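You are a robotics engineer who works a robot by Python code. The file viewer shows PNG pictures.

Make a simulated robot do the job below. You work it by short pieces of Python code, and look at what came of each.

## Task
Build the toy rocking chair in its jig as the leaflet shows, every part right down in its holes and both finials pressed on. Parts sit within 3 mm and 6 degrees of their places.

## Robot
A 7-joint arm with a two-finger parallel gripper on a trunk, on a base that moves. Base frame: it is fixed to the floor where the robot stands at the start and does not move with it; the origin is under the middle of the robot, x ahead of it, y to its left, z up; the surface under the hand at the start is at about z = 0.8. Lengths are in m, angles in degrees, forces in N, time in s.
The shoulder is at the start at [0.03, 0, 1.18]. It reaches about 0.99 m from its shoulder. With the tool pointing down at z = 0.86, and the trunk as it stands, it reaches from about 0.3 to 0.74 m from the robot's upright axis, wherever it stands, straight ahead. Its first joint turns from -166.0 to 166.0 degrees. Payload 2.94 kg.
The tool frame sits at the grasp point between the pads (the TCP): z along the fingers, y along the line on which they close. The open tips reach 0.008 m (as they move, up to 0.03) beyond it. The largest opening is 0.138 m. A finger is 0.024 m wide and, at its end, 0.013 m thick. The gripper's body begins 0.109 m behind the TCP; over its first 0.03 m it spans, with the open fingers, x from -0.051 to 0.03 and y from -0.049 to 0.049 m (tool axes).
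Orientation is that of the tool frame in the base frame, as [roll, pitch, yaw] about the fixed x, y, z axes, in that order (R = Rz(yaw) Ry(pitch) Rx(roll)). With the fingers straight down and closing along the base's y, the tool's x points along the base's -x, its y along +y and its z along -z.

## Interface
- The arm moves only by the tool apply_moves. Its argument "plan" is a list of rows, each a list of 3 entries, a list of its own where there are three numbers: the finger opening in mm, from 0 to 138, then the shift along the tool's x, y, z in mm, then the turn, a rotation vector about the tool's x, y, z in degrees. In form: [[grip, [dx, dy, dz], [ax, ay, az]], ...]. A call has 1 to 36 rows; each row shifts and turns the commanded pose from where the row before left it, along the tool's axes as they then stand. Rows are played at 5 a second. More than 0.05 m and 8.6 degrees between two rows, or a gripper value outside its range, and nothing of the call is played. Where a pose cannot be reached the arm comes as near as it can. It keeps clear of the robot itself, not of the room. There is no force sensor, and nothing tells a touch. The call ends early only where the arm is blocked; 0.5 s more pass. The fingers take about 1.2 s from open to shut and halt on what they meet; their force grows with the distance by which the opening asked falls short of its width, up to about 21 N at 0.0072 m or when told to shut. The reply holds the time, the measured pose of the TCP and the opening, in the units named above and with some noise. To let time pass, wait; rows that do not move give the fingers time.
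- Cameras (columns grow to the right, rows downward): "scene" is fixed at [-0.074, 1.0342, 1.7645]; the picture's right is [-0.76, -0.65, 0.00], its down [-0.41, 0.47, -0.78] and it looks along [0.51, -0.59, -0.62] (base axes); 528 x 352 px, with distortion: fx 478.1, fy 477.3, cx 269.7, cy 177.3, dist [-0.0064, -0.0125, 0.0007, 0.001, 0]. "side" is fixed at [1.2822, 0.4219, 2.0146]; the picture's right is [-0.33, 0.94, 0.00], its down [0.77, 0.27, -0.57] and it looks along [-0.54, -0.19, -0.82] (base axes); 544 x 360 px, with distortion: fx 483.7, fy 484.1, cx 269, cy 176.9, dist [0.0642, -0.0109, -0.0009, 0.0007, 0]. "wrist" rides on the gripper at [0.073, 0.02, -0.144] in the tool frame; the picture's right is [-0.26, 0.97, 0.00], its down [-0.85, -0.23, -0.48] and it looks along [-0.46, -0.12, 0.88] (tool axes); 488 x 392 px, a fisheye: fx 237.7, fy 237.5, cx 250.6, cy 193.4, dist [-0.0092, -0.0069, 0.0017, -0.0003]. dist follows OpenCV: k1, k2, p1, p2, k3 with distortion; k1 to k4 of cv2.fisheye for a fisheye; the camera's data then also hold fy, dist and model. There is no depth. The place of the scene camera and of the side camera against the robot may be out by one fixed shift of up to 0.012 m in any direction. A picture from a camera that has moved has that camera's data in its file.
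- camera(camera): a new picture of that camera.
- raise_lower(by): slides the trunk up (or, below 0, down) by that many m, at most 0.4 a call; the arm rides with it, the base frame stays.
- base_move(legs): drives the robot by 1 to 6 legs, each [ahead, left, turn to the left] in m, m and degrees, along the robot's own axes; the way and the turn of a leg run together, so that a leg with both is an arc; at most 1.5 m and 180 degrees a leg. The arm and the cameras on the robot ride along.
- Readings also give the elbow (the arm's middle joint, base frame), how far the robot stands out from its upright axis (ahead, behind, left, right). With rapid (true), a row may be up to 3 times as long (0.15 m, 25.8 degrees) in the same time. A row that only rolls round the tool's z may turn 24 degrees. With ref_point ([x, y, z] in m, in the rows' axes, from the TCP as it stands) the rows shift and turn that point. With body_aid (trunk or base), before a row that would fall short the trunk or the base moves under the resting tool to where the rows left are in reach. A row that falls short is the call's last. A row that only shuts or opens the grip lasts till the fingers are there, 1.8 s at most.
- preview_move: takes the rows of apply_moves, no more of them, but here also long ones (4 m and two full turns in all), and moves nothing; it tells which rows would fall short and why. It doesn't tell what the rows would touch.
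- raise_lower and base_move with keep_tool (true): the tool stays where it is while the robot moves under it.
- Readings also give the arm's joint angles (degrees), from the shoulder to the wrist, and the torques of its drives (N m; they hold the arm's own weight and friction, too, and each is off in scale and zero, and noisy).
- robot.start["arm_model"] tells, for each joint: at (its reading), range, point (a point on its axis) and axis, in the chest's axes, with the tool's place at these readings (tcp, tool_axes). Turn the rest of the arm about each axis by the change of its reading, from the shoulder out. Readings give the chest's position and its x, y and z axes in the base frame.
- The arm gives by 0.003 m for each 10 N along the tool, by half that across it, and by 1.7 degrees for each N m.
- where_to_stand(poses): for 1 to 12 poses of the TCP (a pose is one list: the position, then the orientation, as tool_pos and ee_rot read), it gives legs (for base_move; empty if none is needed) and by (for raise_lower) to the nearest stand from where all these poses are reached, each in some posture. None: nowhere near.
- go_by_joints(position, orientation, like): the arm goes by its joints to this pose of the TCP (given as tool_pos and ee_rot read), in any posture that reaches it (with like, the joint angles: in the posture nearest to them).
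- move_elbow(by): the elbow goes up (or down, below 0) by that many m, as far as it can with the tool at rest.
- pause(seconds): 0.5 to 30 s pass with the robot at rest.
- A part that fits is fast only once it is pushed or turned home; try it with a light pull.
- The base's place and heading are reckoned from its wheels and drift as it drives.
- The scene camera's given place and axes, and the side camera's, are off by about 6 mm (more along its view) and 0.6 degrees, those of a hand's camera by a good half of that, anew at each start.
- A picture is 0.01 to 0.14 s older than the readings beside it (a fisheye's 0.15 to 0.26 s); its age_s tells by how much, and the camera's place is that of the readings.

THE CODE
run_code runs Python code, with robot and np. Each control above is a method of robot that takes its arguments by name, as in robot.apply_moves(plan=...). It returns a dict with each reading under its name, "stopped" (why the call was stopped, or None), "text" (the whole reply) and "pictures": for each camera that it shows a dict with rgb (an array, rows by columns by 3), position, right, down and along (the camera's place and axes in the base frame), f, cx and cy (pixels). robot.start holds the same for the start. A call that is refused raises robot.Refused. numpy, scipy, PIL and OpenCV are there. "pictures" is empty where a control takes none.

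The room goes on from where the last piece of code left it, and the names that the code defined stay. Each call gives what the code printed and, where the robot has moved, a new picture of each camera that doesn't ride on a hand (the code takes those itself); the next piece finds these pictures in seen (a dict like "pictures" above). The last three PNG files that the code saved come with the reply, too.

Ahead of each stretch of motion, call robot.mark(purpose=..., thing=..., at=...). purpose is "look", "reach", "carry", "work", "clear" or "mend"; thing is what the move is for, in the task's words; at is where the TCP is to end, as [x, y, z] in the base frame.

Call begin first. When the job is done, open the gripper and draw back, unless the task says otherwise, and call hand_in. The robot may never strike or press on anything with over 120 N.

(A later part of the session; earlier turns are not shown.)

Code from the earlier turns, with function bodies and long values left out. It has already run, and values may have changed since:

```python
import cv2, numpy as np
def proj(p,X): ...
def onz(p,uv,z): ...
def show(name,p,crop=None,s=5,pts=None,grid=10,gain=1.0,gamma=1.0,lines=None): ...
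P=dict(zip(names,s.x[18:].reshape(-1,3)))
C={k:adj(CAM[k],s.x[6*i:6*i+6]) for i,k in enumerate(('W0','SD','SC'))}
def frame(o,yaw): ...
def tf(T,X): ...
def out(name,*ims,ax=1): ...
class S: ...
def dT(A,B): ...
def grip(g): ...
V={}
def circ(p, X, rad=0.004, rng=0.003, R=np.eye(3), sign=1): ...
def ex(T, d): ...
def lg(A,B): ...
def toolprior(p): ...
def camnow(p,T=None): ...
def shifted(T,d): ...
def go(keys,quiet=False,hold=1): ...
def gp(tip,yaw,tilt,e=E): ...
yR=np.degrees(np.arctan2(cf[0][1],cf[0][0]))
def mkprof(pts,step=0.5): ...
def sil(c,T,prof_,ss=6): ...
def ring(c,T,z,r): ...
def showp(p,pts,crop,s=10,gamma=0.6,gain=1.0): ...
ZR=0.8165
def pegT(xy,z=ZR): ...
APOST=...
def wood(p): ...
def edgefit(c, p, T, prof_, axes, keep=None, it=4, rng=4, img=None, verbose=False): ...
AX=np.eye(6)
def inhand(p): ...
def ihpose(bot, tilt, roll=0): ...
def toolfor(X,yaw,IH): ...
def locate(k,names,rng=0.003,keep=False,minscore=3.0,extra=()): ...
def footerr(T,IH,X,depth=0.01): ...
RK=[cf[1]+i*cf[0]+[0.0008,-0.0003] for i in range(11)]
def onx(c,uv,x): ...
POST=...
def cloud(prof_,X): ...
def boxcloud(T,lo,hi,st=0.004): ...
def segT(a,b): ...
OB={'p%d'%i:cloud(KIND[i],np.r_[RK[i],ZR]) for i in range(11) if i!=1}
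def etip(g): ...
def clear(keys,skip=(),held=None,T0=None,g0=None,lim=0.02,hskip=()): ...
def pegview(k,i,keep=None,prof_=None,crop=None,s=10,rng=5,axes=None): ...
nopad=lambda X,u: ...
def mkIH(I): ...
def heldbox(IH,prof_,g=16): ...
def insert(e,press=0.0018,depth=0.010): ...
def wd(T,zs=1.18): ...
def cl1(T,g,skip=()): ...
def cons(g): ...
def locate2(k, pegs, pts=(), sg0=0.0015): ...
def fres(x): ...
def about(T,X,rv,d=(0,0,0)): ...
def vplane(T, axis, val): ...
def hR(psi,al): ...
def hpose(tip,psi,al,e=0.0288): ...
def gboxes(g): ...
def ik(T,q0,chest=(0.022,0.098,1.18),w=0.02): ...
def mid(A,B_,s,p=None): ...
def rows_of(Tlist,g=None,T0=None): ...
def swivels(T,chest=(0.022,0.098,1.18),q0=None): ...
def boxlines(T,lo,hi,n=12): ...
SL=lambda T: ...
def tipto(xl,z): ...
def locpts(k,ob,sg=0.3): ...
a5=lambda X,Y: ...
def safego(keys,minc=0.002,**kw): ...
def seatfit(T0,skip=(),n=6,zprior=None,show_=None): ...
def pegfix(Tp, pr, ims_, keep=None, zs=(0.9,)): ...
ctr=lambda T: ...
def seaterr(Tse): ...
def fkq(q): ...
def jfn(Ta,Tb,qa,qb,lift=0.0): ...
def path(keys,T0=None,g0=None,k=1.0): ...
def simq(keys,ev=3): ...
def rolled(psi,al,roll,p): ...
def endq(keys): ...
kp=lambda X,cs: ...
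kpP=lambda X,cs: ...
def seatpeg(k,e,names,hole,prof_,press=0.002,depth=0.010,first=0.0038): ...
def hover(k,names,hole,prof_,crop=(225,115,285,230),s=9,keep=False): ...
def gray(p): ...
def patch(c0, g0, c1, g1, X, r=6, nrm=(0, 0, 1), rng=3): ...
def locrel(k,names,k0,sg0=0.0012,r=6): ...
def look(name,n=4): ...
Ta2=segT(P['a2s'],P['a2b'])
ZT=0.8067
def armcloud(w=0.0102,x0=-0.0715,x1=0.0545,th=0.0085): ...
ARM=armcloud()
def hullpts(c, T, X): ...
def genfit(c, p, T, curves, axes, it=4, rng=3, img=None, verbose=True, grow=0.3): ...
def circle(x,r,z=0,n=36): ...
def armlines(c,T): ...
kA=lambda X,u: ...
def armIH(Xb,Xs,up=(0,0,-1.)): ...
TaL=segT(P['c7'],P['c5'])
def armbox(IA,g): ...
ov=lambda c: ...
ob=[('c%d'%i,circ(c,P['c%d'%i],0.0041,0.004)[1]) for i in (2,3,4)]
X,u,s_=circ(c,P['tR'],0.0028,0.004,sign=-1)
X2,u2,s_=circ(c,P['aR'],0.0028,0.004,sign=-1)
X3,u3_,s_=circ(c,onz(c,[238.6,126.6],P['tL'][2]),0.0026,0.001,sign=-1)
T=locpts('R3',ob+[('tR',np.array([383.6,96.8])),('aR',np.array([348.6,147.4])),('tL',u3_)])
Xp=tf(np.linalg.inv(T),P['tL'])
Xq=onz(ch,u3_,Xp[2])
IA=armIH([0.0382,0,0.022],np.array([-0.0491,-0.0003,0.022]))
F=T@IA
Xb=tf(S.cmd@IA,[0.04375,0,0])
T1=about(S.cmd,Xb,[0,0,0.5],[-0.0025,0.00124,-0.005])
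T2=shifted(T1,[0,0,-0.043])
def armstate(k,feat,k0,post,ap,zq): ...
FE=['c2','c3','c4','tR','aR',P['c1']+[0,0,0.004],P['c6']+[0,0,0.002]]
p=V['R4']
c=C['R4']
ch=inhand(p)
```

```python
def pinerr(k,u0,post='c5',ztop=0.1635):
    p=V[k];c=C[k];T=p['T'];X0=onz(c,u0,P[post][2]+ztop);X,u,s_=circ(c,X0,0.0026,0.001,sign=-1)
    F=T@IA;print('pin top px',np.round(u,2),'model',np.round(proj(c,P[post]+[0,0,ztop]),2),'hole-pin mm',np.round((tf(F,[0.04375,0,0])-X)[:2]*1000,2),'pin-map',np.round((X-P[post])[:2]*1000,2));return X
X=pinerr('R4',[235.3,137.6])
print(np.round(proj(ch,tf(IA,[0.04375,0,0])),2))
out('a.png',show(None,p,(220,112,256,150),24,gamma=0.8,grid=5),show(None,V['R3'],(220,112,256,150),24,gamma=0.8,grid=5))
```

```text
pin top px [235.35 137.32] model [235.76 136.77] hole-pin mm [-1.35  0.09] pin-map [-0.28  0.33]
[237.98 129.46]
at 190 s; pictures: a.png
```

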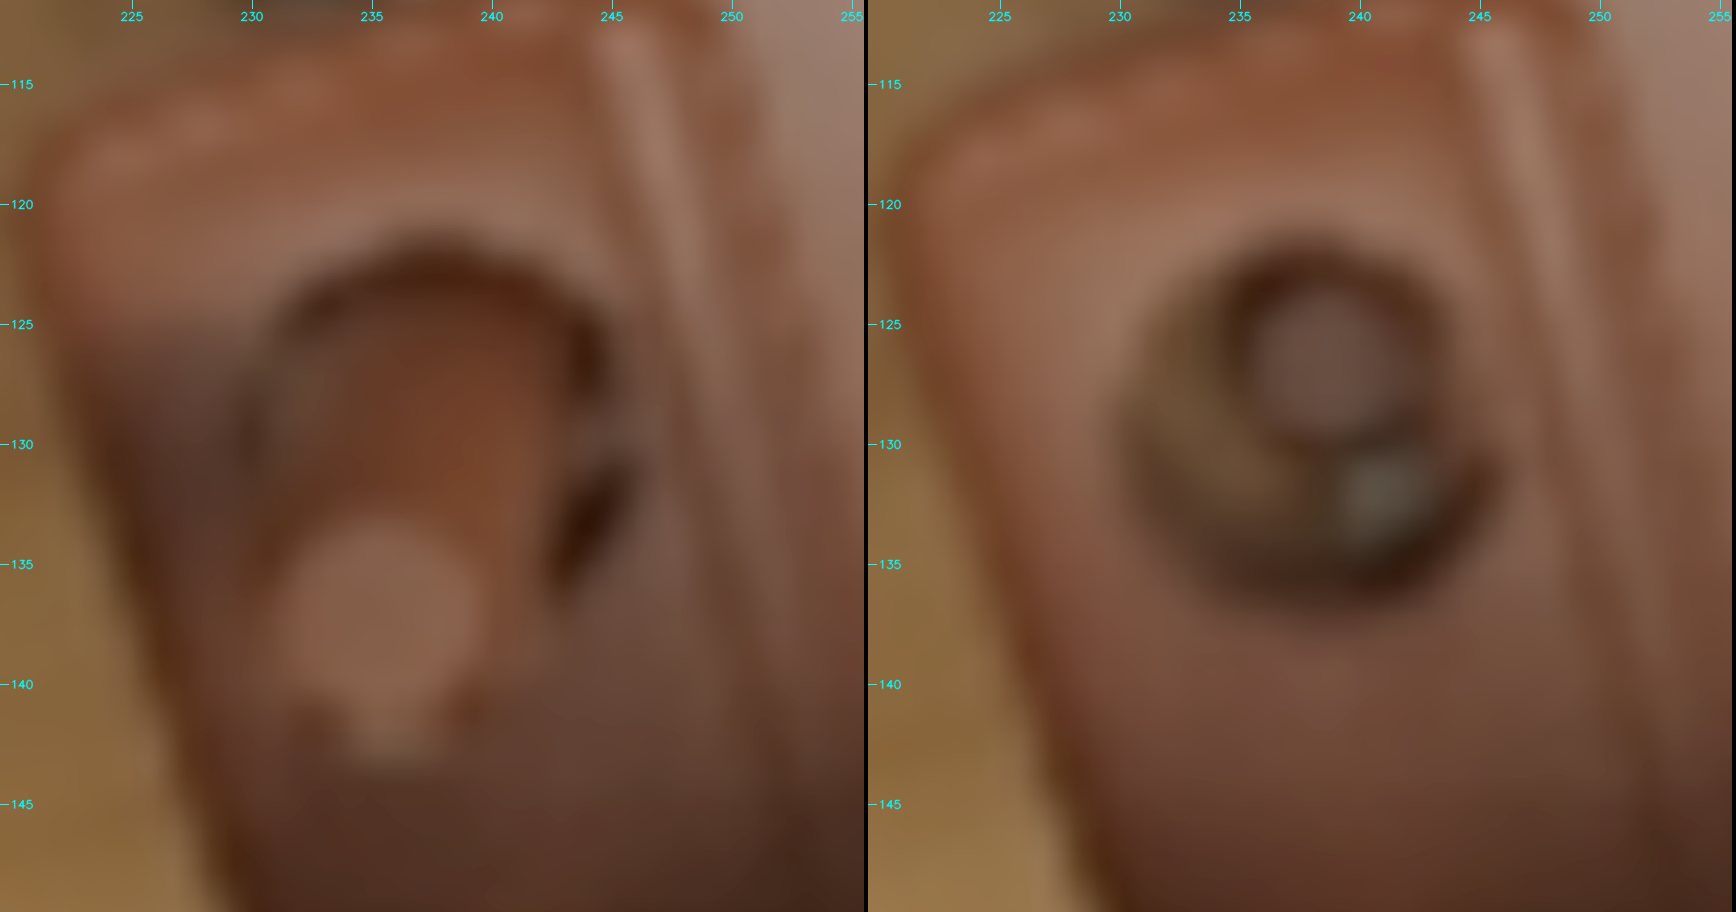

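```python
go([dict(T=shifted(S.cmd,[0.0014,-0.00015,-0.0018]),D=0.1,ramp=0.3)],hold=0)
eb,es=armstate('R5',FE,'R3','c5','c7',0.125)
X=pinerr('R5',proj(C['R5'],X))
```

```text
t 190.4 stop None gap 0.0221 cmd [0.5261 0.5226 1.1003] read-cmd [ 0.42 -0.12  2.64  0.11 -0.2  -0.26] fk-cmd [-1.43  0.98  2.21  0.11 -0.02 -0.18]
   q [-18.2, 58.0, 60.9, 53.3, -47.8, 89.1, -120.1] tau [-0.11, -20.14, 5.08, -5.9, -0.18, -0.13, -0.1] chest [0.0215, 0.0978, 1.1797]
R5 T-cmd [ 0.3   1.58  3.82  0.01  0.16 -0.38] T-prior [ 0.82  1.01  0.94 -0.08  0.27 -0.13] sd [0.15 0.22 0.23] 
   score [np.float64(0.99), np.float64(0.99), np.float64(0.98), np.float64(0.97), np.float64(0.92), np.float64(0.9), np.float64(0.99)] res [[-0.0, 0.0], [0.1, -0.2], [-0.0, 0.1], [-0.1, 0.0], [0.4, 0.1], [-0.1, -0.0], [-0.0, -0.0]]
  big [-1.13  1.41  2.41] small [-1.12  1.32 78.07]
pin top px [237.09 138.56] model [237.39 137.74] hole-pin mm [-0.64  1.11] pin-map [-0.46  0.3 ]
at 190 s; pictures: scene, side
```

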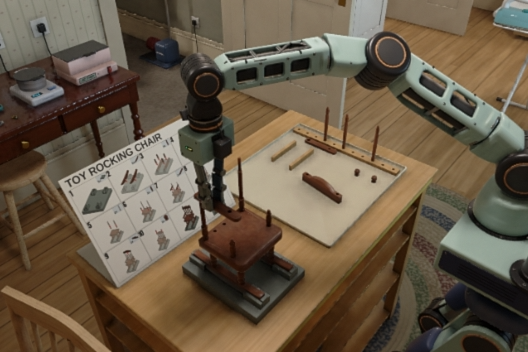

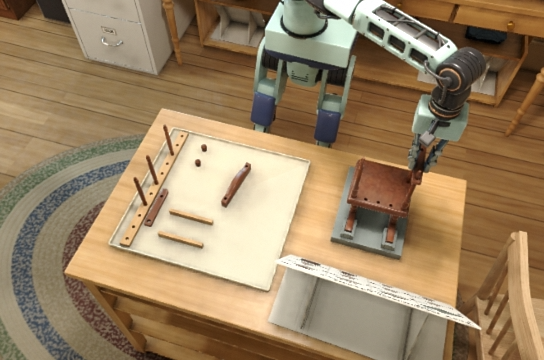

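```python
go([dict(T=shifted(S.cmd,[0.0008,-0.0012,-0.0003]),D=0.1,ramp=0.3)],hold=0)
eb,es=armstate('R6',FE,'R3','c5','c7',0.125)
X=pinerr('R6',proj(C['R6'],X))
```

```text
t 191.1 stop None gap 0.0221 cmd [0.5269 0.5214 1.1   ] read-cmd [-0.78  0.68  2.44  0.01 -0.2  -0.16] fk-cmd [-0.47  0.6   2.47  0.08 -0.27 -0.28]
   q [-18.0, 57.9, 60.8, 53.5, -47.9, 88.9, -120.1] tau [0.02, -19.6, 4.83, -5.71, -0.07, -0.1, -0.14] chest [0.0214, 0.0978, 1.1797]
R6 T-cmd [ 0.37  1.98  3.67 -0.02 -0.1  -0.45] T-prior [ 1.01  0.96  1.2  -0.06  0.04 -0.19] sd [0.17 0.23 0.23] 
   score [np.float64(0.99), np.float64(0.99), np.float64(0.98), np.float64(0.95), np.float64(0.92), np.float64(0.94), np.float64(0.99)] res [[-0.0, -0.1], [0.0, -0.2], [0.1, -0.0], [-0.0, 0.1], [0.2, 0.2], [-0.2, 0.0], [-0.1, -0.0]]
  big [-0.11  0.55  2.13] small [-0.12  0.58 77.4 ]
pin top px [237.41 138.01] model [236.33 139.47] hole-pin mm [-0.88  1.4 ] pin-map [ 0.75 -0.85]
at 191 s; pictures: scene, side
```

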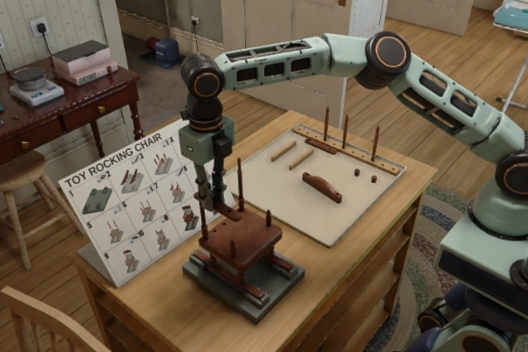

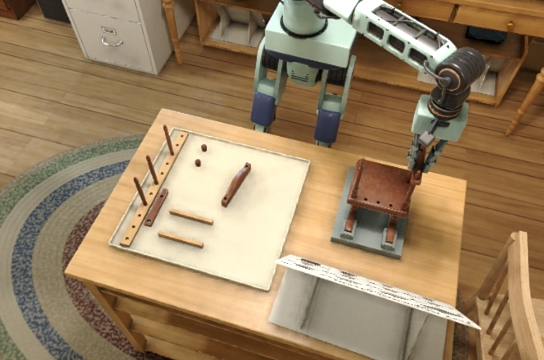

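```python
go([dict(T=shifted(S.cmd,[0,-0.0002,0.0025]),D=0.1,ramp=0.3)],hold=0)
eb,es=armstate('R7',FE,'R3','c5','c7',0.125)
X=pinerr('R7',proj(C['R7'],P['tL']))
out('a.png',*[show(None,V[k],(220,105,256,150),14,gamma=0.8,grid=5) for k in ('R4','R6','R7')])
```

```text
t 191.7 stop None gap 0.0221 cmd [0.5269 0.5212 1.1025] read-cmd [ 0.32  0.98  1.24  0.1   0.   -0.26] fk-cmd [-1.59  1.09  1.3   0.06  0.03 -0.15]
   q [-18.1, 57.9, 60.9, 53.2, -47.7, 89.3, -120.3] tau [-0.42, -21.11, 5.38, -6.87, -0.16, 0.03, -0.11] chest [0.0216, 0.0979, 1.1796]
R7 T-cmd [ 1.83  1.41  1.93 -0.03  0.2  -0.41] T-prior [ 2.32  0.5   0.28 -0.13  0.15 -0.2 ] sd [0.16 0.24 0.24] 
   score [np.float64(0.99), np.float64(0.99), np.float64(0.99), np.float64(0.97), np.float64(0.92), np.float64(0.93), np.float64(0.99)] res [[-0.0, -0.0], [0.0, -0.1], [0.0, -0.0], [-0.1, 0.0], [0.3, 0.2], [-0.0, -0.0], [-0.1, 0.0]]
  big [ 1.18 -0.2   2.7 ] small [ 1.18 -0.24 78.42]
pin top px [235.56 142.29] model [235.77 141.75] hole-pin mm [ 1.52 -0.4 ] pin-map [-0.31  0.21]
at 192 s; pictures: scene, side, a.png
```

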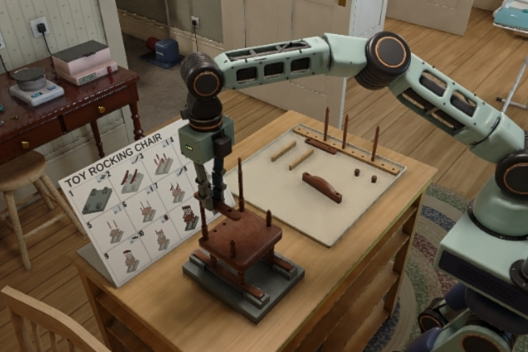

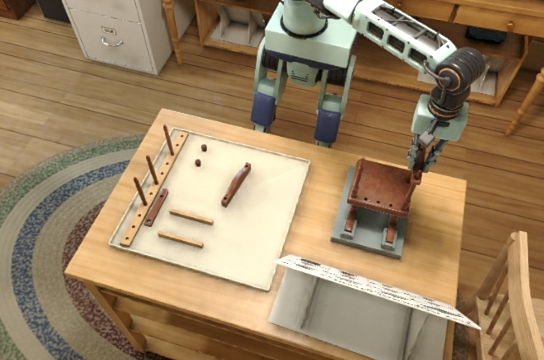

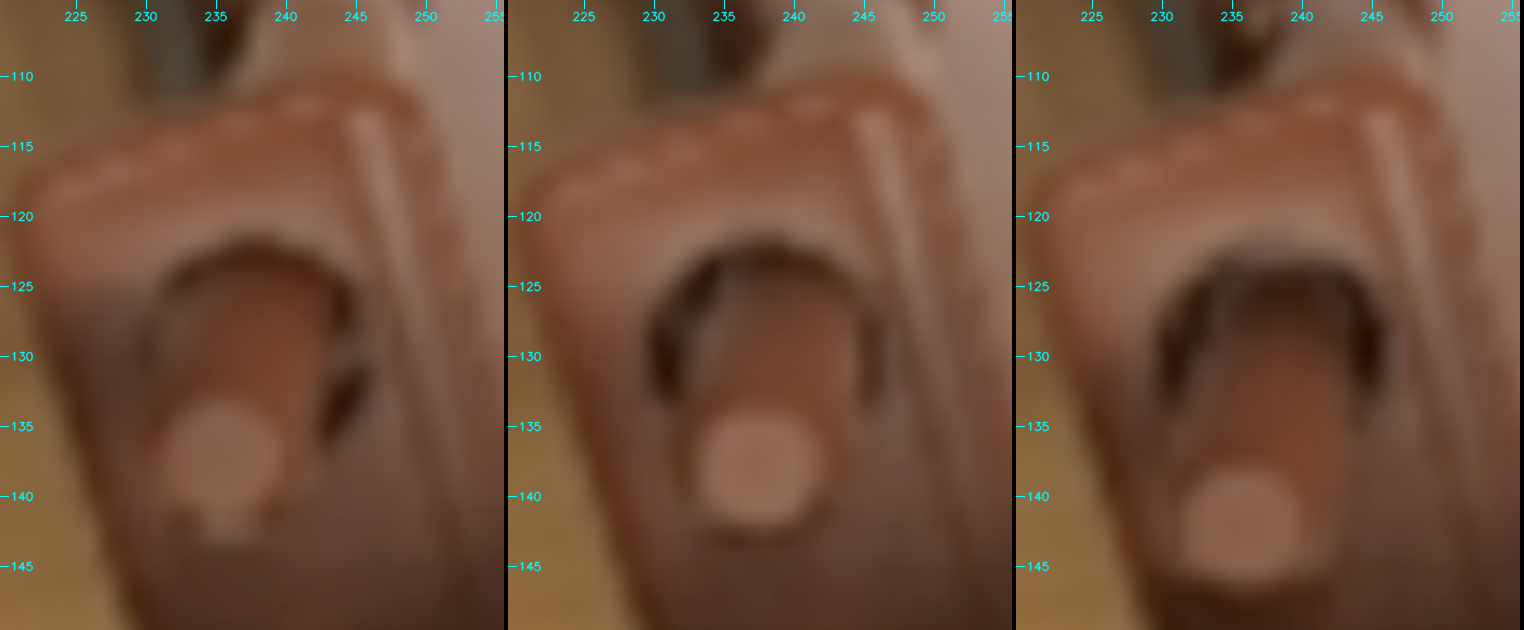

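```python
go([dict(T=shifted(S.cmd,[-0.0009,0.0009,-0.0005]),D=0.3,ramp=0.3)],hold=0)
eb,es=armstate('R8',FE,'R3','c5','c7',0.125)
X=pinerr('R8',proj(C['R8'],P['tL']))
```

```text
t 192.4 stop None gap 0.0221 cmd [0.526  0.5221 1.102 ] read-cmd [-0.08 -1.02  0.84  0.1  -0.1  -0.26] fk-cmd [-0.42 -1.49  1.86  0.01 -0.09 -0.28]
   q [-17.8, 57.7, 60.9, 53.7, -47.7, 89.1, -120.1] tau [-0.43, -20.8, 5.36, -6.87, -0.1, 0.01, -0.14] chest [0.0216, 0.0979, 1.1797]
R8 T-cmd [ 2.28  0.23  3.13 -0.03  0.17 -0.39] T-prior [ 2.9   1.16  1.54 -0.09  0.26 -0.12] sd [0.15 0.23 0.23] 
   score [np.float64(0.99), np.float64(0.99), np.float64(0.99), np.float64(0.97), np.float64(0.92), np.float64(0.94), np.float64(0.99)] res [[-0.0, -0.0], [0.1, -0.0], [0.0, -0.0], [-0.1, 0.0], [0.3, 0.1], [-0.2, -0.1], [-0.0, 0.1]]
  big [ 0.75 -0.47  3.41] small [ 0.75 -0.53 79.09]
pin top px [234.54 141.77] model [235.24 140.84] hole-pin mm [ 1.26 -1.02] pin-map [-0.49  0.56]
at 192 s; pictures: scene, side
```

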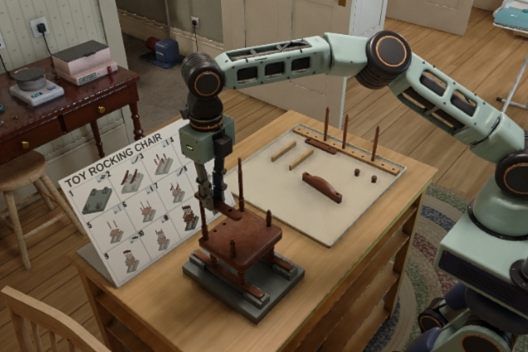

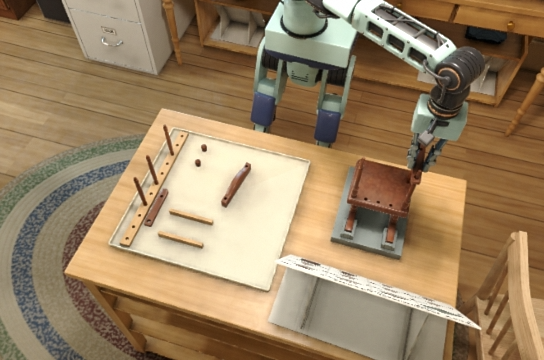

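```python
go([dict(T=shifted(S.cmd,[-0.00125,0.0011,0]),D=0.3,ramp=0.3)],hold=0)
eb,es=armstate('R9',FE,'R3','c5','c7',0.125)
X=pinerr('R9',proj(C['R9'],P['tL']))
```

```text
t 193.1 stop None gap 0.0221 cmd [0.5247 0.5232 1.102 ] read-cmd [-0.93 -0.72  2.04  0.   -0.1  -0.26] fk-cmd [-1.38  0.22  2.24  0.11 -0.04 -0.16]
   q [-18.1, 57.7, 60.9, 53.6, -47.6, 89.1, -120.0] tau [-0.53, -20.64, 5.22, -6.42, -0.17, -0.02, -0.09] chest [0.0215, 0.098, 1.1797]
R9 T-cmd [ 2.47 -0.27  3.1  -0.04  0.18 -0.43] T-prior [ 3.26 -0.32  0.55 -0.11  0.18 -0.19] sd [0.16 0.23 0.23] 
   score [np.float64(0.99), np.float64(0.99), np.float64(0.99), np.float64(0.97), np.float64(0.91), np.float64(0.92), np.float64(0.99)] res [[-0.0, -0.1], [0.0, -0.1], [0.0, -0.0], [-0.1, 0.0], [0.3, 0.1], [-0.1, -0.1], [-0.1, 0.1]]
  big [-0.31  0.1   3.38] small [-0.31  0.09 79.07]
pin top px [235.06 139.56] model [235.75 139.03] hole-pin mm [-0.05 -0.38] pin-map [-0.24  0.49]
at 193 s; pictures: scene, side
```

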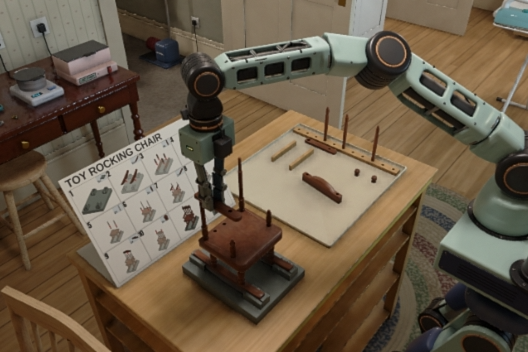

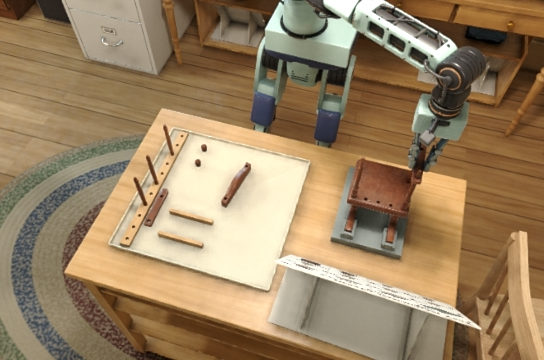

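```python
go([dict(T=shifted(S.cmd,[0.0002,0.0003,-0.0042]),v=0.015,ramp=0.3)],hold=0)
eb,es=armstate('R10',FE,'R3','c5','c7',0.125)
X=pinerr('R10',proj(C['R10'],P['tL']))
out('a.png',*[show(None,V[k],(220,105,256,150),14,gamma=0.8,grid=5) for k in ('R9','R10')])
```

```text
t 194.0 stop None gap 0.0221 cmd [0.5249 0.5235 1.0978] read-cmd [-0.43  0.78  4.24  0.12 -0.49 -0.36] fk-cmd [-1.05 -0.1   4.14  0.18 -0.55 -0.21]
   q [-17.9, 57.6, 60.8, 54.4, -47.9, 88.3, -119.6] tau [-0.13, -18.35, 4.47, -5.04, 0.0, 0.0, -0.07] chest [0.0212, 0.0976, 1.1797]
R10 T-cmd [ 0.67  0.2   5.76  0.1  -0.35 -0.44] T-prior [ 1.54  0.03  1.47 -0.11  0.13 -0.19] sd [0.16 0.21 0.22] 
   score [np.float64(0.99), np.float64(0.99), np.float64(0.98), np.float64(0.96), np.float64(0.93), np.float64(0.91), np.float64(0.99)] res [[-0.0, -0.0], [0.1, -0.0], [-0.0, -0.1], [-0.0, 0.1], [0.3, 0.1], [-0.1, -0.0], [-0.1, -0.0]]
  big [-1.63  0.94  2.19] small [-1.63  0.95 77.07]
pin top px [235.9 138.2] model [236.19 136.72] hole-pin mm [-0.82  0.53] pin-map [-0.86  0.39]
at 194 s; pictures: scene, side, a.png
```

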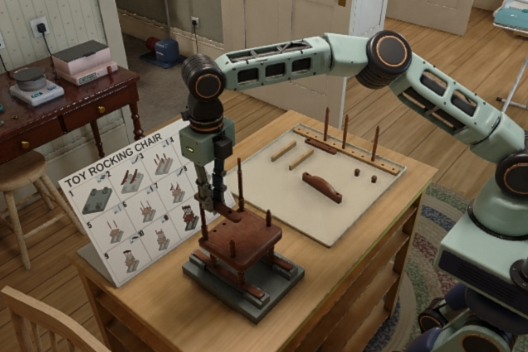

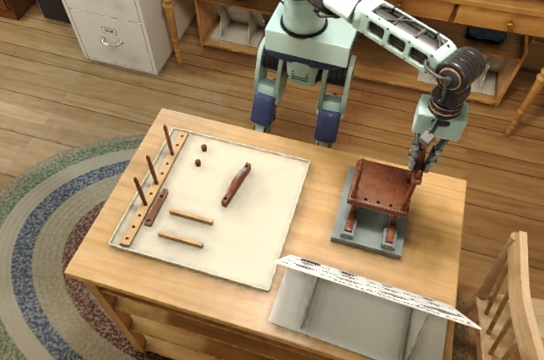

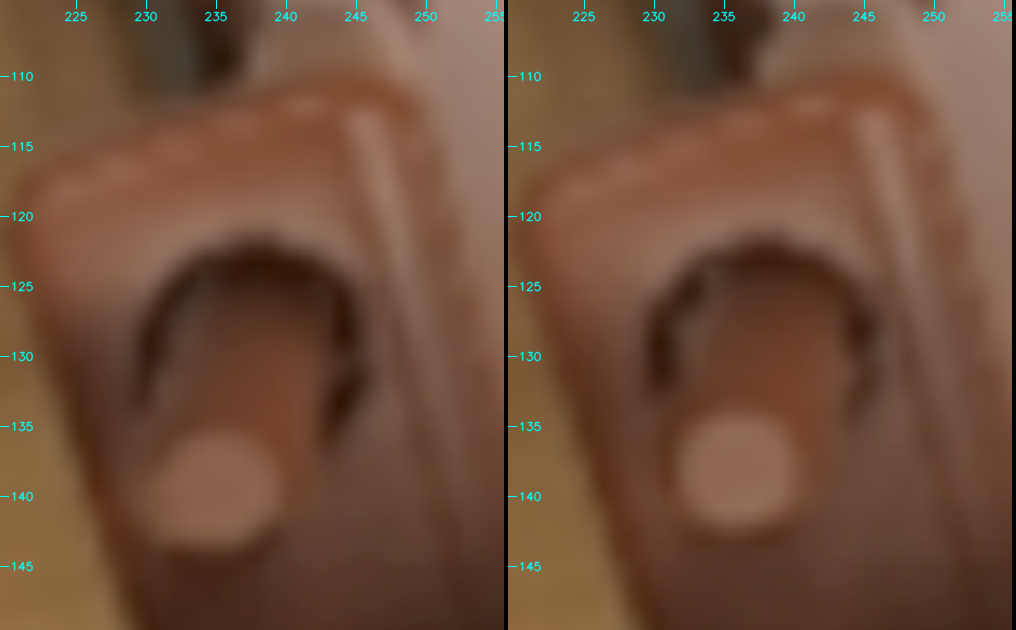

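```python
robot.mark(purpose='mend',thing='arm',at=[0.526,0.5228,1.102])
T1=S.cmd.copy();T1[:3,3]=[0.52595,0.5228,1.113];T2=T1.copy();T2[2,3]=1.1021
go([dict(T=T1,v=0.04,ramp=0.3),dict(T=T2,v=0.03,ramp=0.3)],hold=0)
eb,es=armstate('R11',FE,'R3','c5','c7',0.125)
X=pinerr('R11',proj(C['R11'],P['tL']))
```

```text
t 195.7 stop None gap 0.0221 cmd [0.526  0.5228 1.1021] read-cmd [ 0.55 -1.2   0.3  -0.1  -0.1  -0.26] fk-cmd [-1.16 -0.59  2.09  0.11 -0.05 -0.25]
   q [-18.1, 57.6, 60.5, 53.5, -47.3, 89.0, -120.2] tau [-0.72, -20.78, 5.35, -6.65, -0.13, -0.14, -0.08] chest [0.0216, 0.0978, 1.1797]
R11 T-cmd [ 2.1   1.17  3.83 -0.05  0.2  -0.43] T-prior [ 2.61  2.24  2.2  -0.03  0.22 -0.18] sd [0.16 0.22 0.23] 
   score [np.float64(0.99), np.float64(0.99), np.float64(0.98), np.float64(0.97), np.float64(0.89), np.float64(0.94), np.float64(0.99)] res [[-0.1, -0.0], [0.1, -0.2], [0.0, -0.1], [-0.0, 0.0], [0.5, 0.1], [-0.2, 0.0], [-0.0, 0.1]]
  big [0.52 1.13 4.24] small [ 0.52  1.12 79.96]
pin top px [237.16 140.48] model [237.79 139.58] hole-pin mm [1.02 0.62] pin-map [-0.47  0.51]
at 196 s; pictures: scene, side
```

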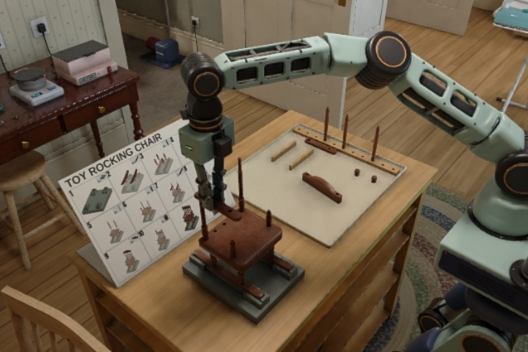

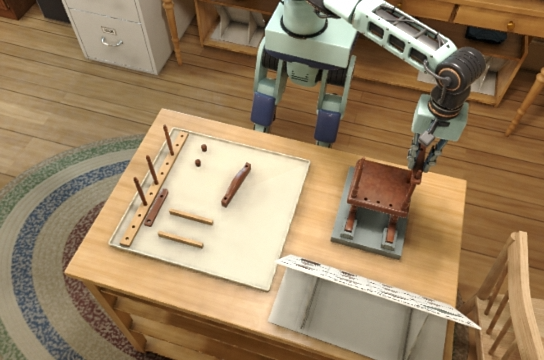

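```python
robot.mark(purpose='carry',thing='arm',at=[float(x) for x in (TaL@np.linalg.inv(IA))[:3,3]])
def meas(k,post='c5',ap='c7',top='tL'):
    p=look(k);import io,contextlib
    with contextlib.redirect_stdout(io.StringIO()):
        T=locrel(k,FE,S.k0);X=pinerr(k,proj(C[k],P[top]+[-0.0003,0.0004,0]),post)
    F=T@IA;eb=tf(F,[0.04375,0,-0.0085])-(P[post]+[0,0,0.125]);ep=(tf(F,[0.04375,0,0])-X)[:2]
    print(k,'T-cmd',np.round(dT(T,S.cmd)[:3],2),'big',np.round(eb*1000,2),'hole-pin',np.round(ep*1000,2),'pin-map',np.round((X-P[post])[:2]*1000,2),'tau',S.r['joint torques'][1:4:2],'q1',S.r['joint angles'][0])
    return np.r_[ep*0.75+eb[:2]*0.25,eb[2]]
S.k0='R3';e=np.array([0.0009,0.00075,0.00424])
go([dict(T=shifted(S.cmd,[-e[0]*0.9,-e[1]*0.9,-0.0008]),D=0.1,ramp=0.3)],hold=0,quiet=True);e=meas('R12')
```

```text
R12 T-cmd [2.19 1.15 3.49] big [-0.17  0.46  3.13] hole-pin [ 0.44 -0.09] pin-map [-0.59  0.55] tau [-20.4, -6.46] q1 -18.1
at 196 s; pictures: scene, side
```

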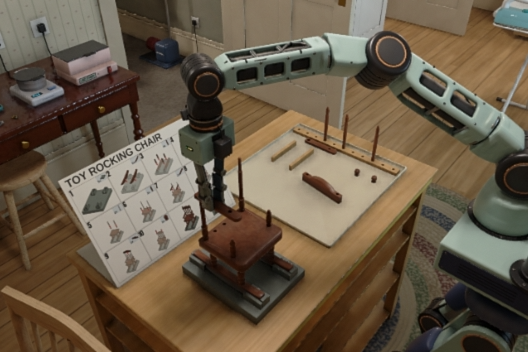

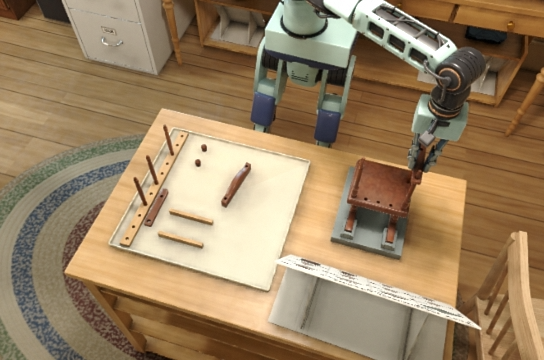

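```python
go([dict(T=shifted(S.cmd,[-0.0001,0,-0.003]),v=0.006,ramp=0.2)],hold=0,quiet=True);e=meas('R13')
```

```text
R13 T-cmd [1.41 1.27 3.72] big [-1.06  0.58  0.35] hole-pin [-0.48  0.28] pin-map [-0.55  0.3 ] tau [-19.98, -6.47] q1 -17.8
at 197 s; pictures: scene, side
```

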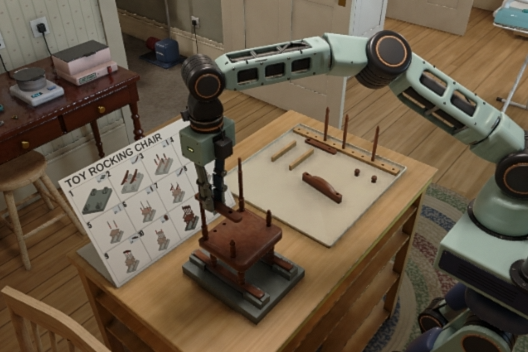

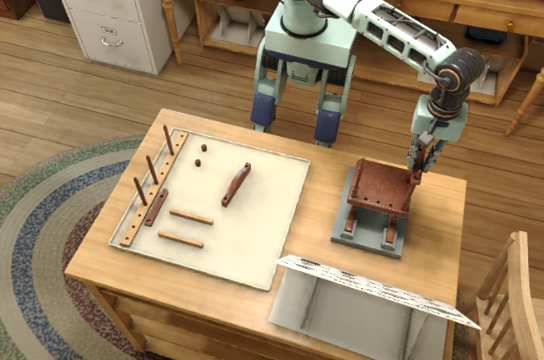

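```python
go([dict(T=shifted(S.cmd,[0.0006,-0.0003,-0.069]),v=0.05,ramp=0.4)])
p=look('R14');c=camnow(p,ex(S.cmd,lg(V['R13']['T'],V['R13']['cmd'])));ch=inhand(p)
out('a.png',showp(p,ov(c),(190,50,488,270),3,gamma=0.7),showp(p,[sil(c,frame(P['c7'],0),APOST)[::8],proj(ch,tf(IA,circle(-0.04375,0.0041)))],(245,190,295,255),12,gamma=0.6))
```

```text
t 199.5 stop None gap 0.0221 cmd [0.5256 0.5218 1.0293] read-cmd [ 0.46 -1.03  2.1  -0.1  -0.1  -0.26] fk-cmd [-0.1   0.01  1.12  0.   -0.1  -0.29]
   q [-15.8, 61.7, 59.8, 61.0, -50.5, 80.9, -116.9] tau [-0.39, -20.63, 5.85, -6.1, -0.19, -0.1, -0.09] chest [0.0222, 0.0982, 1.1805]
at 200 s; pictures: scene, side, a.png
```

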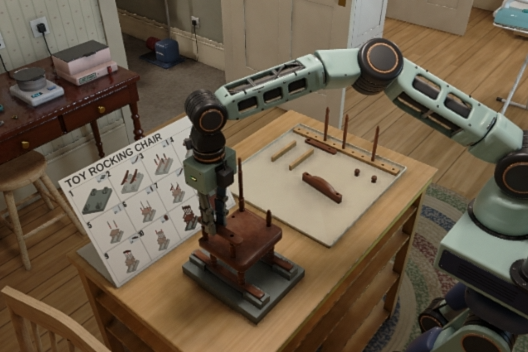

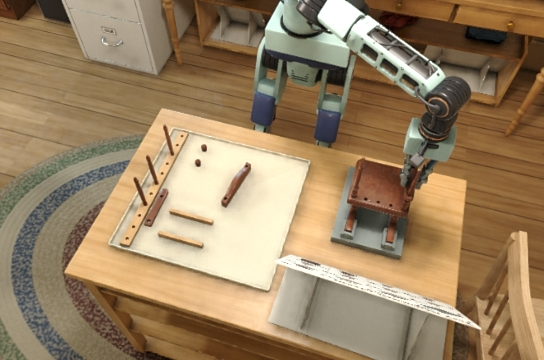

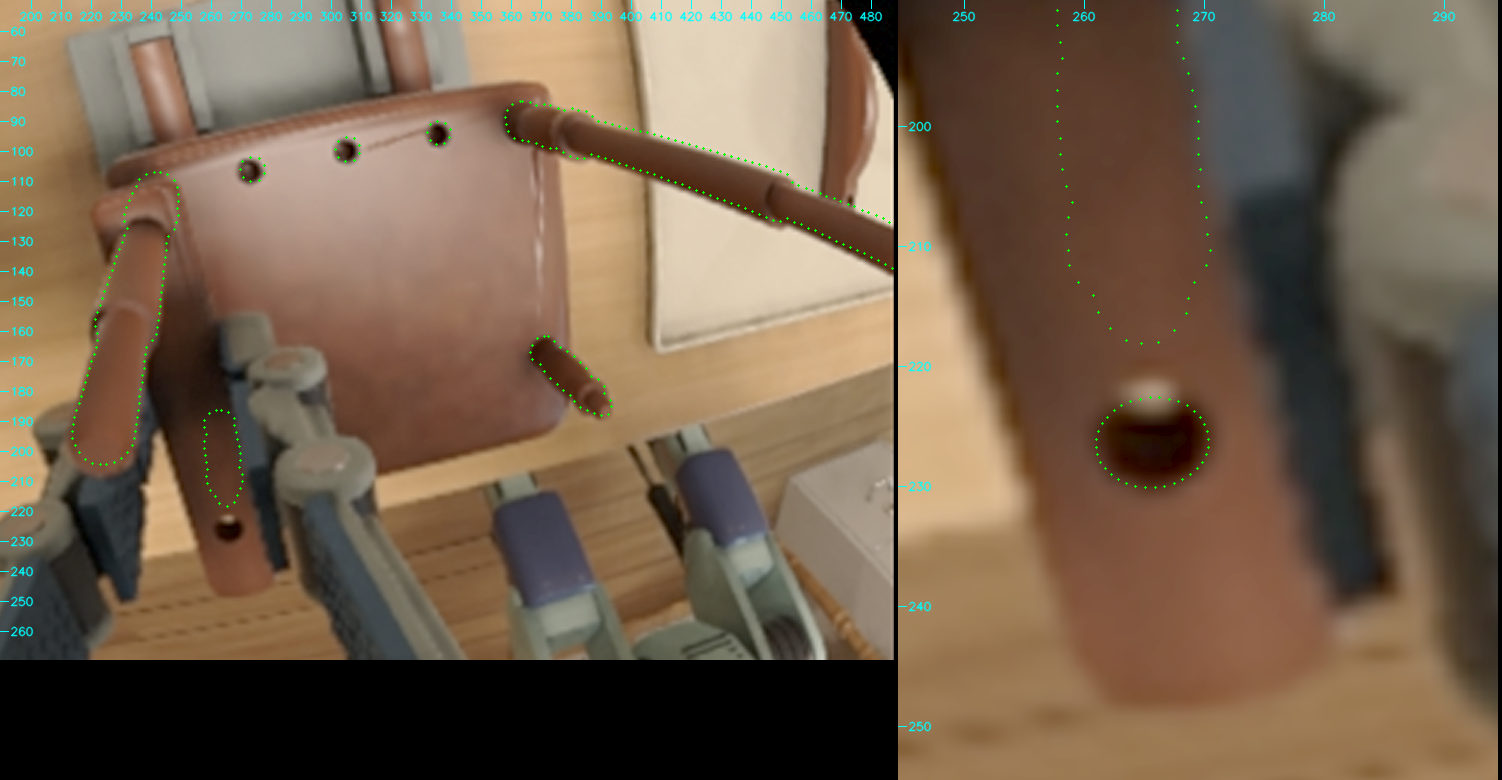

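```python
p=V['R14']
ob=[('c%d'%i,circ(c,P['c%d'%i],0.0041,0.003)[1]) for i in (2,3,4)]
T=locate2('R14',[(APOST,frame(P['c6'],0),None),(POST,frame(P['c1'],0),lambda X,cs:(cs[:,0]<470))],ob)
F=T@IA
print('big',np.round((tf(F,[0.04375,0,-0.0085])-P['c5']-[0,0,0.04])*1000,2),'small',np.round((tf(F,[-0.04375,0,-0.0085])-P['aL'])*1000,2))
c=C['R14']
Tf,pt=edgefit(c,p,frame(P['c5'],0),POST,AX[[3,4]],keep=lambda X,cs:(X[:,2]>0.09),rng=3,verbose=True);print('lean',np.round(np.degrees(Tf[:2,2]),2))
out('a.png',showp(p,ov(c),(200,70,488,220),5,gamma=0.7))
```

```text
R14 T-cmd [ 1.78 -0.03  1.4  -0.03  0.31 -0.38] T-prior [ 1.73 -0.21 -0.49 -0.03  0.4  -0.1 ] res [[-0.4, 0.1], [-0.2, 0.5], [0.6, -0.2], [-0.1, -0.3], [0.1, -0.0], [0.2, -0.0], [0.0, 0.2]]
big [-0.16 -1.01 13.94] small [-0.16 -1.09  4.83]
  n 148 / 227 rms 0.27 grow px -0.22
lean [-0.16 -0.15]
at 200 s; pictures: a.png
```

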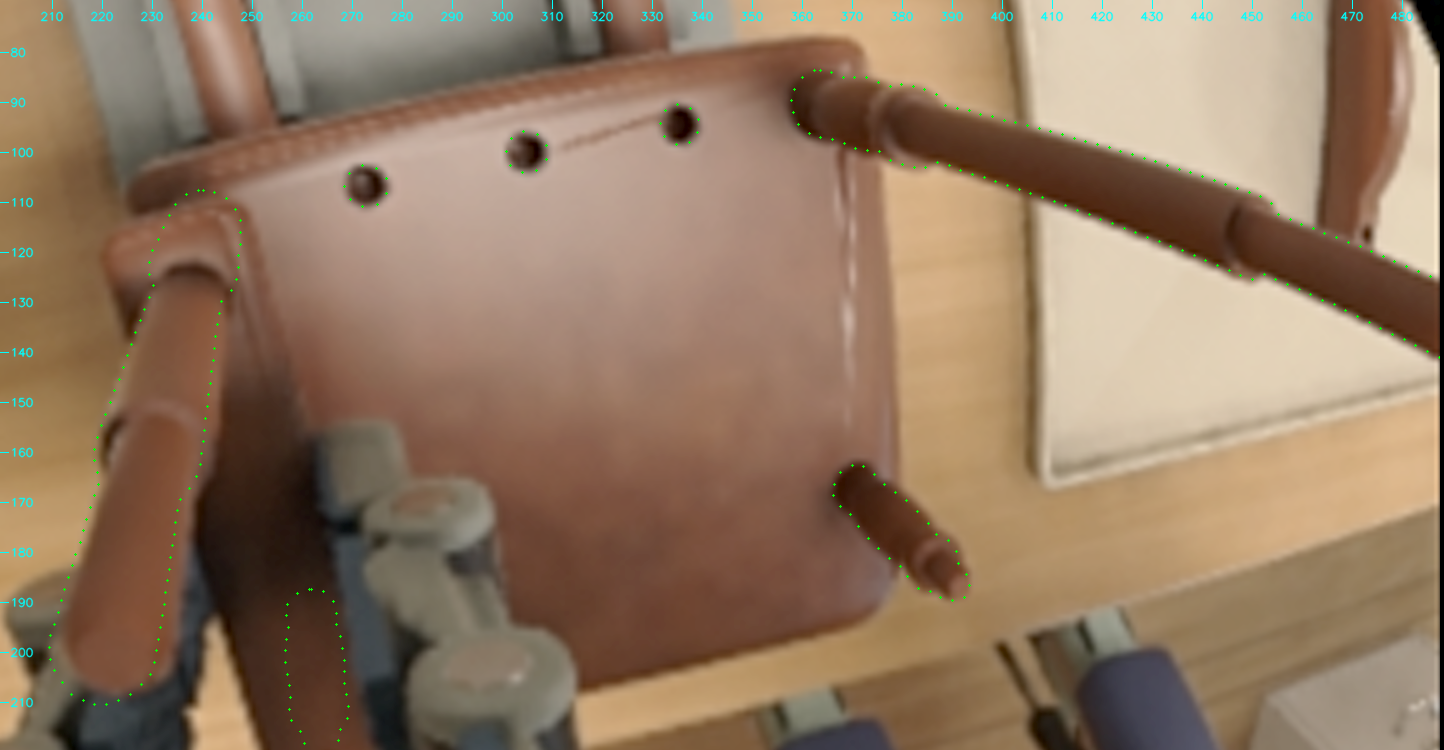

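```python
T1=shifted(S.cmd,[0.0002,0.001,-0.002]);T2=shifted(T1,[0,0,-0.006])
go([dict(T=T1,D=0.1,ramp=0.3),dict(T=T2,v=0.015,ramp=0.3,ov=0.2)],hold=0)
FE2=['c2','c3','c4','aR',P['c1']+[0,0,0.004],P['c6']+[0,0,0.002],P['c1']+[0,0,0.04],P['c1']+[0,0,0.125]]
eb,es=armstate('R15',FE2,'R14','c5','c7',0.04)
```

```text
t 200.8 stop None gap 0.0221 cmd [0.5258 0.5228 1.0213] read-cmd [-0.84  0.47  2.3  -0.1  -0.1  -0.26] fk-cmd [-0.44  0.46  1.58 -0.02 -0.1  -0.19]
   q [-16.0, 62.2, 59.4, 61.2, -50.7, 80.2, -116.8] tau [-0.02, -20.66, 6.0, -6.2, -0.15, -0.13, -0.15] chest [0.0222, 0.0983, 1.1805]
R15 T-cmd [ 0.97  0.95  0.82 -0.1   0.35 -0.35] T-prior [ 1.81  0.35 -1.48 -0.12  0.41 -0.09] sd [0.1  0.14 0.17] 
   score [np.float64(0.99), np.float64(1.0), np.float64(0.99), np.float64(0.99), np.float64(0.97), np.float64(0.99), np.float64(0.98), np.float64(0.94)] res [[0.1, -0.1], [0.1, -0.0], [-0.1, -0.0], [0.1, 0.1], [-0.1, 0.1], [0.0, 0.0], [0.0, -0.1], [-0.1, 0.0]]
  big [-0.79  0.96  5.33] small [-0.79  0.82 -3.72]
at 201 s; pictures: scene, side
```

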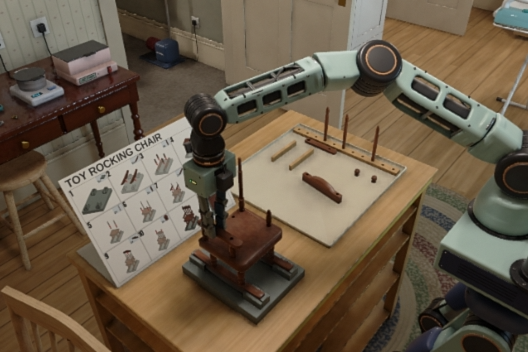

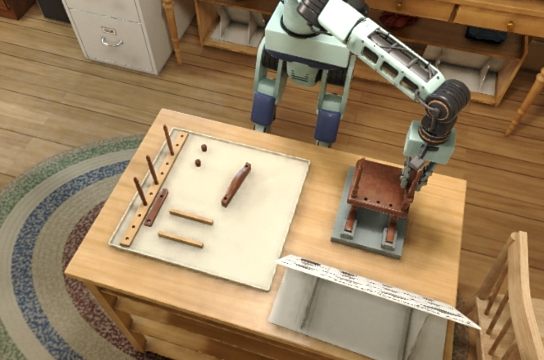

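```python
go([dict(T=shifted(S.cmd,[0.0005,-0.0006,-0.0078]),v=0.015,ramp=0.3)],hold=0)
eb,es=armstate('R16',FE2,'R14','c5','c7',0.04)
p=V['R16'];c=C['R16']
out('a.png',showp(p,ov(c),(200,70,420,270),4,gamma=0.7),show(None,p,(245,195,295,255),12,gamma=0.6))
```

```text
t 202.0 stop None gap 0.0221 cmd [0.5263 0.5222 1.0135] read-cmd [ 0.56  0.37  3.2   0.09  0.3  -0.26] fk-cmd [-0.62  0.97  3.66  0.07  0.35 -0.21]
   q [-16.1, 62.9, 59.2, 60.8, -50.6, 80.0, -117.1] tau [-0.88, -17.44, 4.46, -5.5, -0.4, -0.46, -0.16] chest [0.0218, 0.0978, 1.1806]
R16 T-cmd [ 1.52  0.49  3.22 -0.    0.61 -0.29] T-prior [ 1.33 -0.22 -0.81 -0.05  0.27 -0.08] sd [0.1  0.11 0.13] 
   score [np.float64(0.99), np.float64(0.99), np.float64(0.99), np.float64(0.97), np.float64(0.97), np.float64(0.96), np.float64(0.96), np.float64(0.94)] res [[0.1, 0.1], [0.0, 0.0], [0.0, 0.0], [0.0, 0.0], [-0.1, -0.1], [0.0, 0.1], [-0.2, -0.3], [0.0, 0.0]]
  big [ 0.11 -0.02 -0.24] small [ 0.12 -0.23 -8.9 ]
at 202 s; pictures: scene, side, a.png
```

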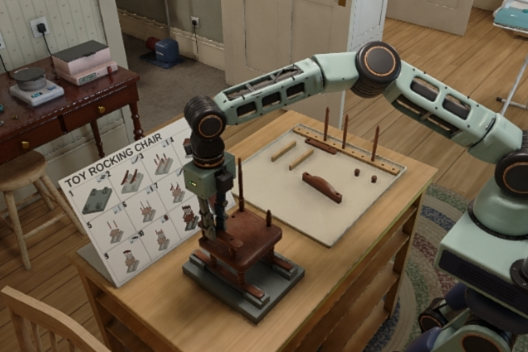

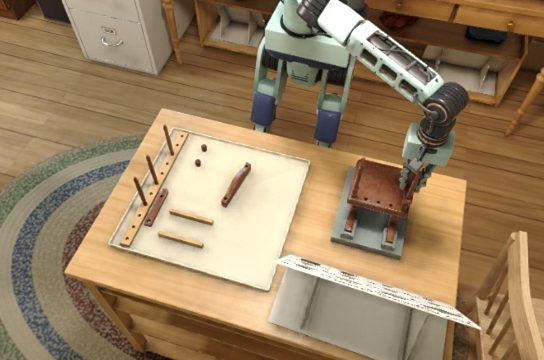

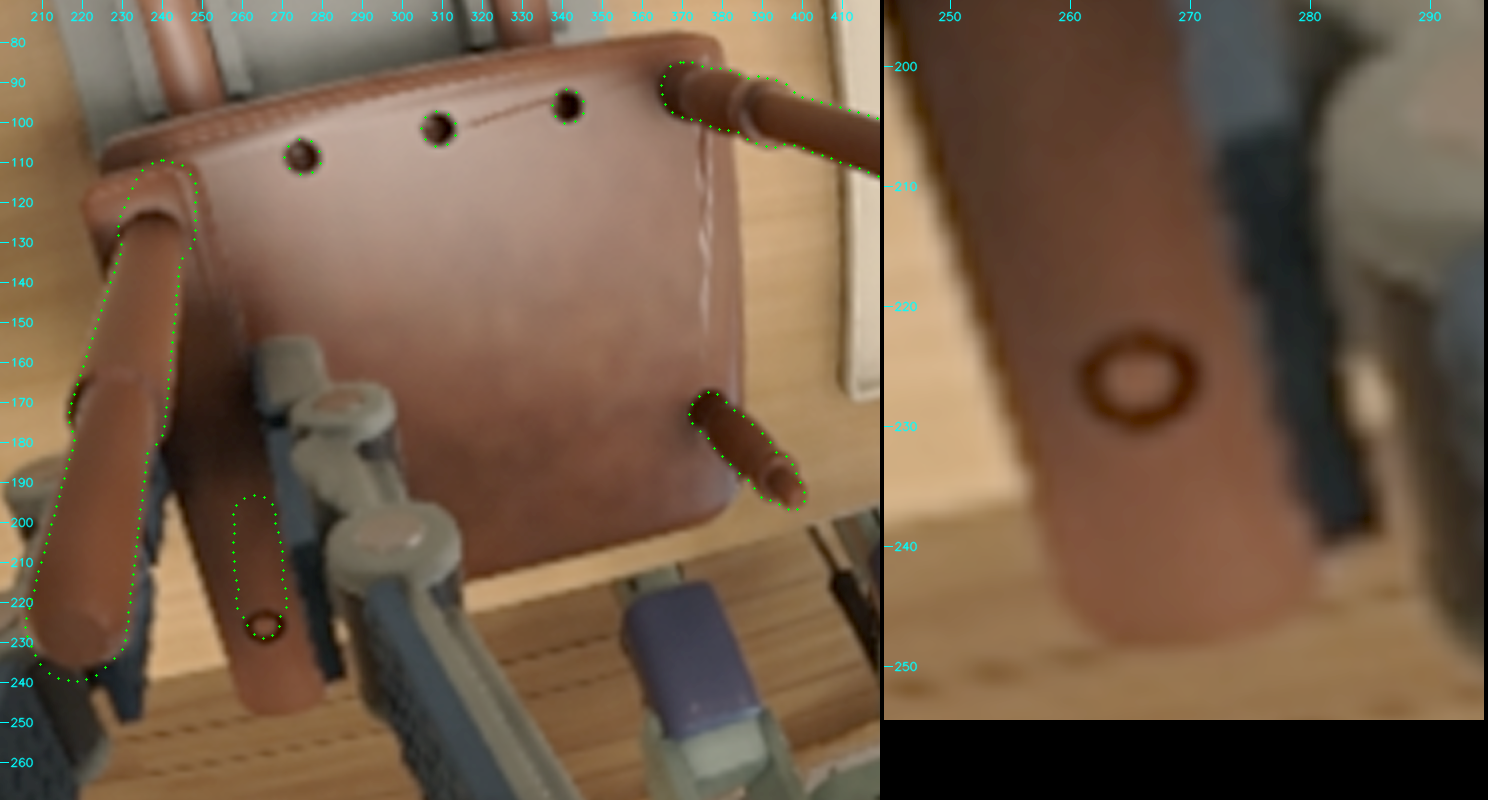

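```python
def etip(g): return (29.3-70+np.sqrt(70**2-((np.clip(g,0,138)-36)/2)**2))/1000
OB['armL']=tf(TaL,boxcloud(np.eye(4),[-0.0715,-0.0105,-0.0085],[0.0545,0.0105,0]))
OB['rack']=boxcloud(frame([*RK[4],0],yR),[-0.175,-0.014,ZT],[0.25,0.014,ZR])
ya2=np.degrees(np.arctan2(Ta2[1,0],Ta2[0,0]));TL=-18
tipc=np.r_[tf(Ta2,[-0.0085,-0.003,0])[:2],ZT+0.004]
Tg=gp(tipc+[0.002,0,0],ya2+90,TL,etip(126));print(np.round(Tg[:3,3],4),wd(Tg))
IA2=np.linalg.inv(Tg)@shifted(Ta2,[0.002,0,0]);TaR=segT(P['c6'],P['c1']);TaR[2,3]=P['c1'][2]+0.0485
Tp=TaR@np.linalg.inv(IA2)
print(np.round(ik(Tg,[35,60,20,70,-17,45,-100])),np.round(ik(Tp,[-16,36,23,88,-24,50,-45])),np.round(ik(shifted(Tp,[0,0,.135]),[-16,36,23,88,-24,50,-45])),wd(shifted(Tp,[0,0,.135])))
b=clear([dict(T=Tp,v=0.1)],T0=shifted(Tp,[0,0,0.135]),g0=126,held=armbox(IA2,126),hskip=('postR','apR'),lim=0.05)
Tb=shifted(S.cmd,[-0.004,0,0.04]);Tu=shifted(Tg,[0,0.004,0.012])
Tm=mid(Tb,Tu,0.3,[0.52,0.28,1.05])
keys=[dict(T=Tb,v=0.1,ramp=0.3),dict(T=Tm,v=0.24,ov=0.2,ramp=0.5),dict(T=shifted(Tu,[0,0.02,0.1]),g=138,v=0.24,ov=0.5,ramp=0.5),dict(T=Tu,v=0.1,ov=0.5,ramp=0.5)]
b=clear(keys,T0=S.cmd,g0=32,lim=0.05);simq(keys)
```

```text
[ 0.7045 -0.1306  0.823 ] 0.6723176352981818
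[ 15.  74.   7.  50. -29.  55. -89.] [-29.  47.  18.  75. -28.  74. -39.] [-28.  40.  21.  64. -26.  91. -44.] 0.6373889674226298
10 rows; clear mm (row, box): {'postR': (5.1, 9, 13), 'apR': (22.4, 9, 5), 'seat': (32.1, 9, 26), 'postL': (45.2, 9, 2), 'legFR': (47.6, 9, 26), 'legNR': (47.6, 9, 21)} 
25 rows; clear mm (row, box): {'seat': (42.1, 0, 5), 'postL': (22.8, 0, 0), 'apL': (33.3, 0, 13), 'armL': (4.7, 0, 13), 'postR': (21.7, 7, 14), 'apR': (34.4, 5, 5), 'p5': (18.8, 24, 5), 'arm2': (12.0, 24, 13), 'table': (18.4, 24, 5), 'rack': (17.6, 24, 13), 'p7': (36.7, 24, 3)} 
0 [ -16.   62.   59.   61.  -51.   80. -117.] [0.526 0.522 1.019]
3 [ -14.   59.   61.   63.  -49.   82. -116.] [0.522 0.508 1.053]
6 [   6.   47.   61.   87.  -46.   72. -104.] [0.521 0.375 1.051]
9 [ 20.  40.  58.  98. -45.  66. -97.] [0.539 0.24  1.038]
12 [ 25.  44.  48.  93. -49.  63. -89.] [0.597 0.118 1.002]
15 [ 26.  53.  39.  78. -52.  64. -83.] [ 0.656 -0.005  0.965]
18 [ 25.  66.  33.  56. -52.  68. -80.] [ 0.703 -0.106  0.925]
21 [ 25.  72.  31.  53. -54.  64. -80.] [ 0.705 -0.12   0.868]
24 [ 25.  76.  30.  51. -55.  62. -80.] [ 0.705 -0.127  0.835]
at 202 s; pictures: none, as the robot has not moved
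```

```python
robot.mark(purpose='clear',thing='arm',at=[float(x) for x in Tb[:3,3]])
grip(32)
robot.mark(purpose='reach',thing='arm',at=[float(x) for x in Tg[:3,3]])
safego(keys,minc=0.004)
p=look('Q1');c=C['Q1']=camnow(p)
Ta,pt=genfit(c,p,Ta2,[(lambda T:hullpts(c,T,ARM),1,None)],AX[[0,1,5]],rng=5)
print(np.round(dT(Ta,Ta2),2));IA=np.linalg.inv(toolprior(p))@Ta;print(np.round(IA,4));print(np.round(IA2,4))
out('a.png',showp(p,armlines(c,Ta),(100,60,400,320),5,gamma=0.6))
```

```text
t 202.7 stop None gap 0.032 cmd [0.5263 0.5222 1.0135] read-cmd [ 0.46  1.87  2.1  -0.01  0.3  -0.26] fk-cmd [ 0.28  0.76  1.75 -0.01  0.3  -0.14]
   q [-16.1, 63.0, 59.1, 60.8, -50.7, 79.9, -117.2] tau [0.19, -21.27, 5.52, -6.15, -0.24, -0.15, -0.09] chest [0.022, 0.0981, 1.1804]
25 rows; clear mm (row, box): {'armL': (4.7, 0, 13), 'p5': (18.8, 24, 5), 'arm2': (12.0, 24, 13), 'rack': (17.6, 24, 13), 'table': (18.4, 24, 5)} every row is in reach
t 208.1 stop None gap 0.1376 cmd [ 0.7045 -0.1266  0.835 ] read-cmd [-1.83  1.72  0.61  0.01 -0.19  0.18] fk-cmd [-0.72  1.35  1.33 -0.01 -0.19  0.16]
   q [24.4, 74.8, 29.3, 52.1, -53.8, 61.2, -79.9] tau [-0.09, -23.53, 2.89, -7.29, -0.63, 0.0, -0.13] chest [0.0221, 0.0982, 1.1806]
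  n 148 / 446 rms 0.36 grow px 0.35
[-0.28 -0.91  0.    0.    0.   -3.92]
[[ 0.0661 -0.9489  0.3087  0.0011]
 [-0.9975 -0.0703 -0.0025 -0.0072]
 [ 0.024  -0.3078 -0.9512  0.0221]
 [ 0.      0.      0.      1.    ]]
[[-0.     -0.9511  0.309  -0.0014]
 [-1.      0.      0.     -0.0085]
 [-0.     -0.309  -0.9511  0.0075]
 [ 0.      0.      0.      1.    ]]
at 208 s; pictures: scene, side, a.png
```

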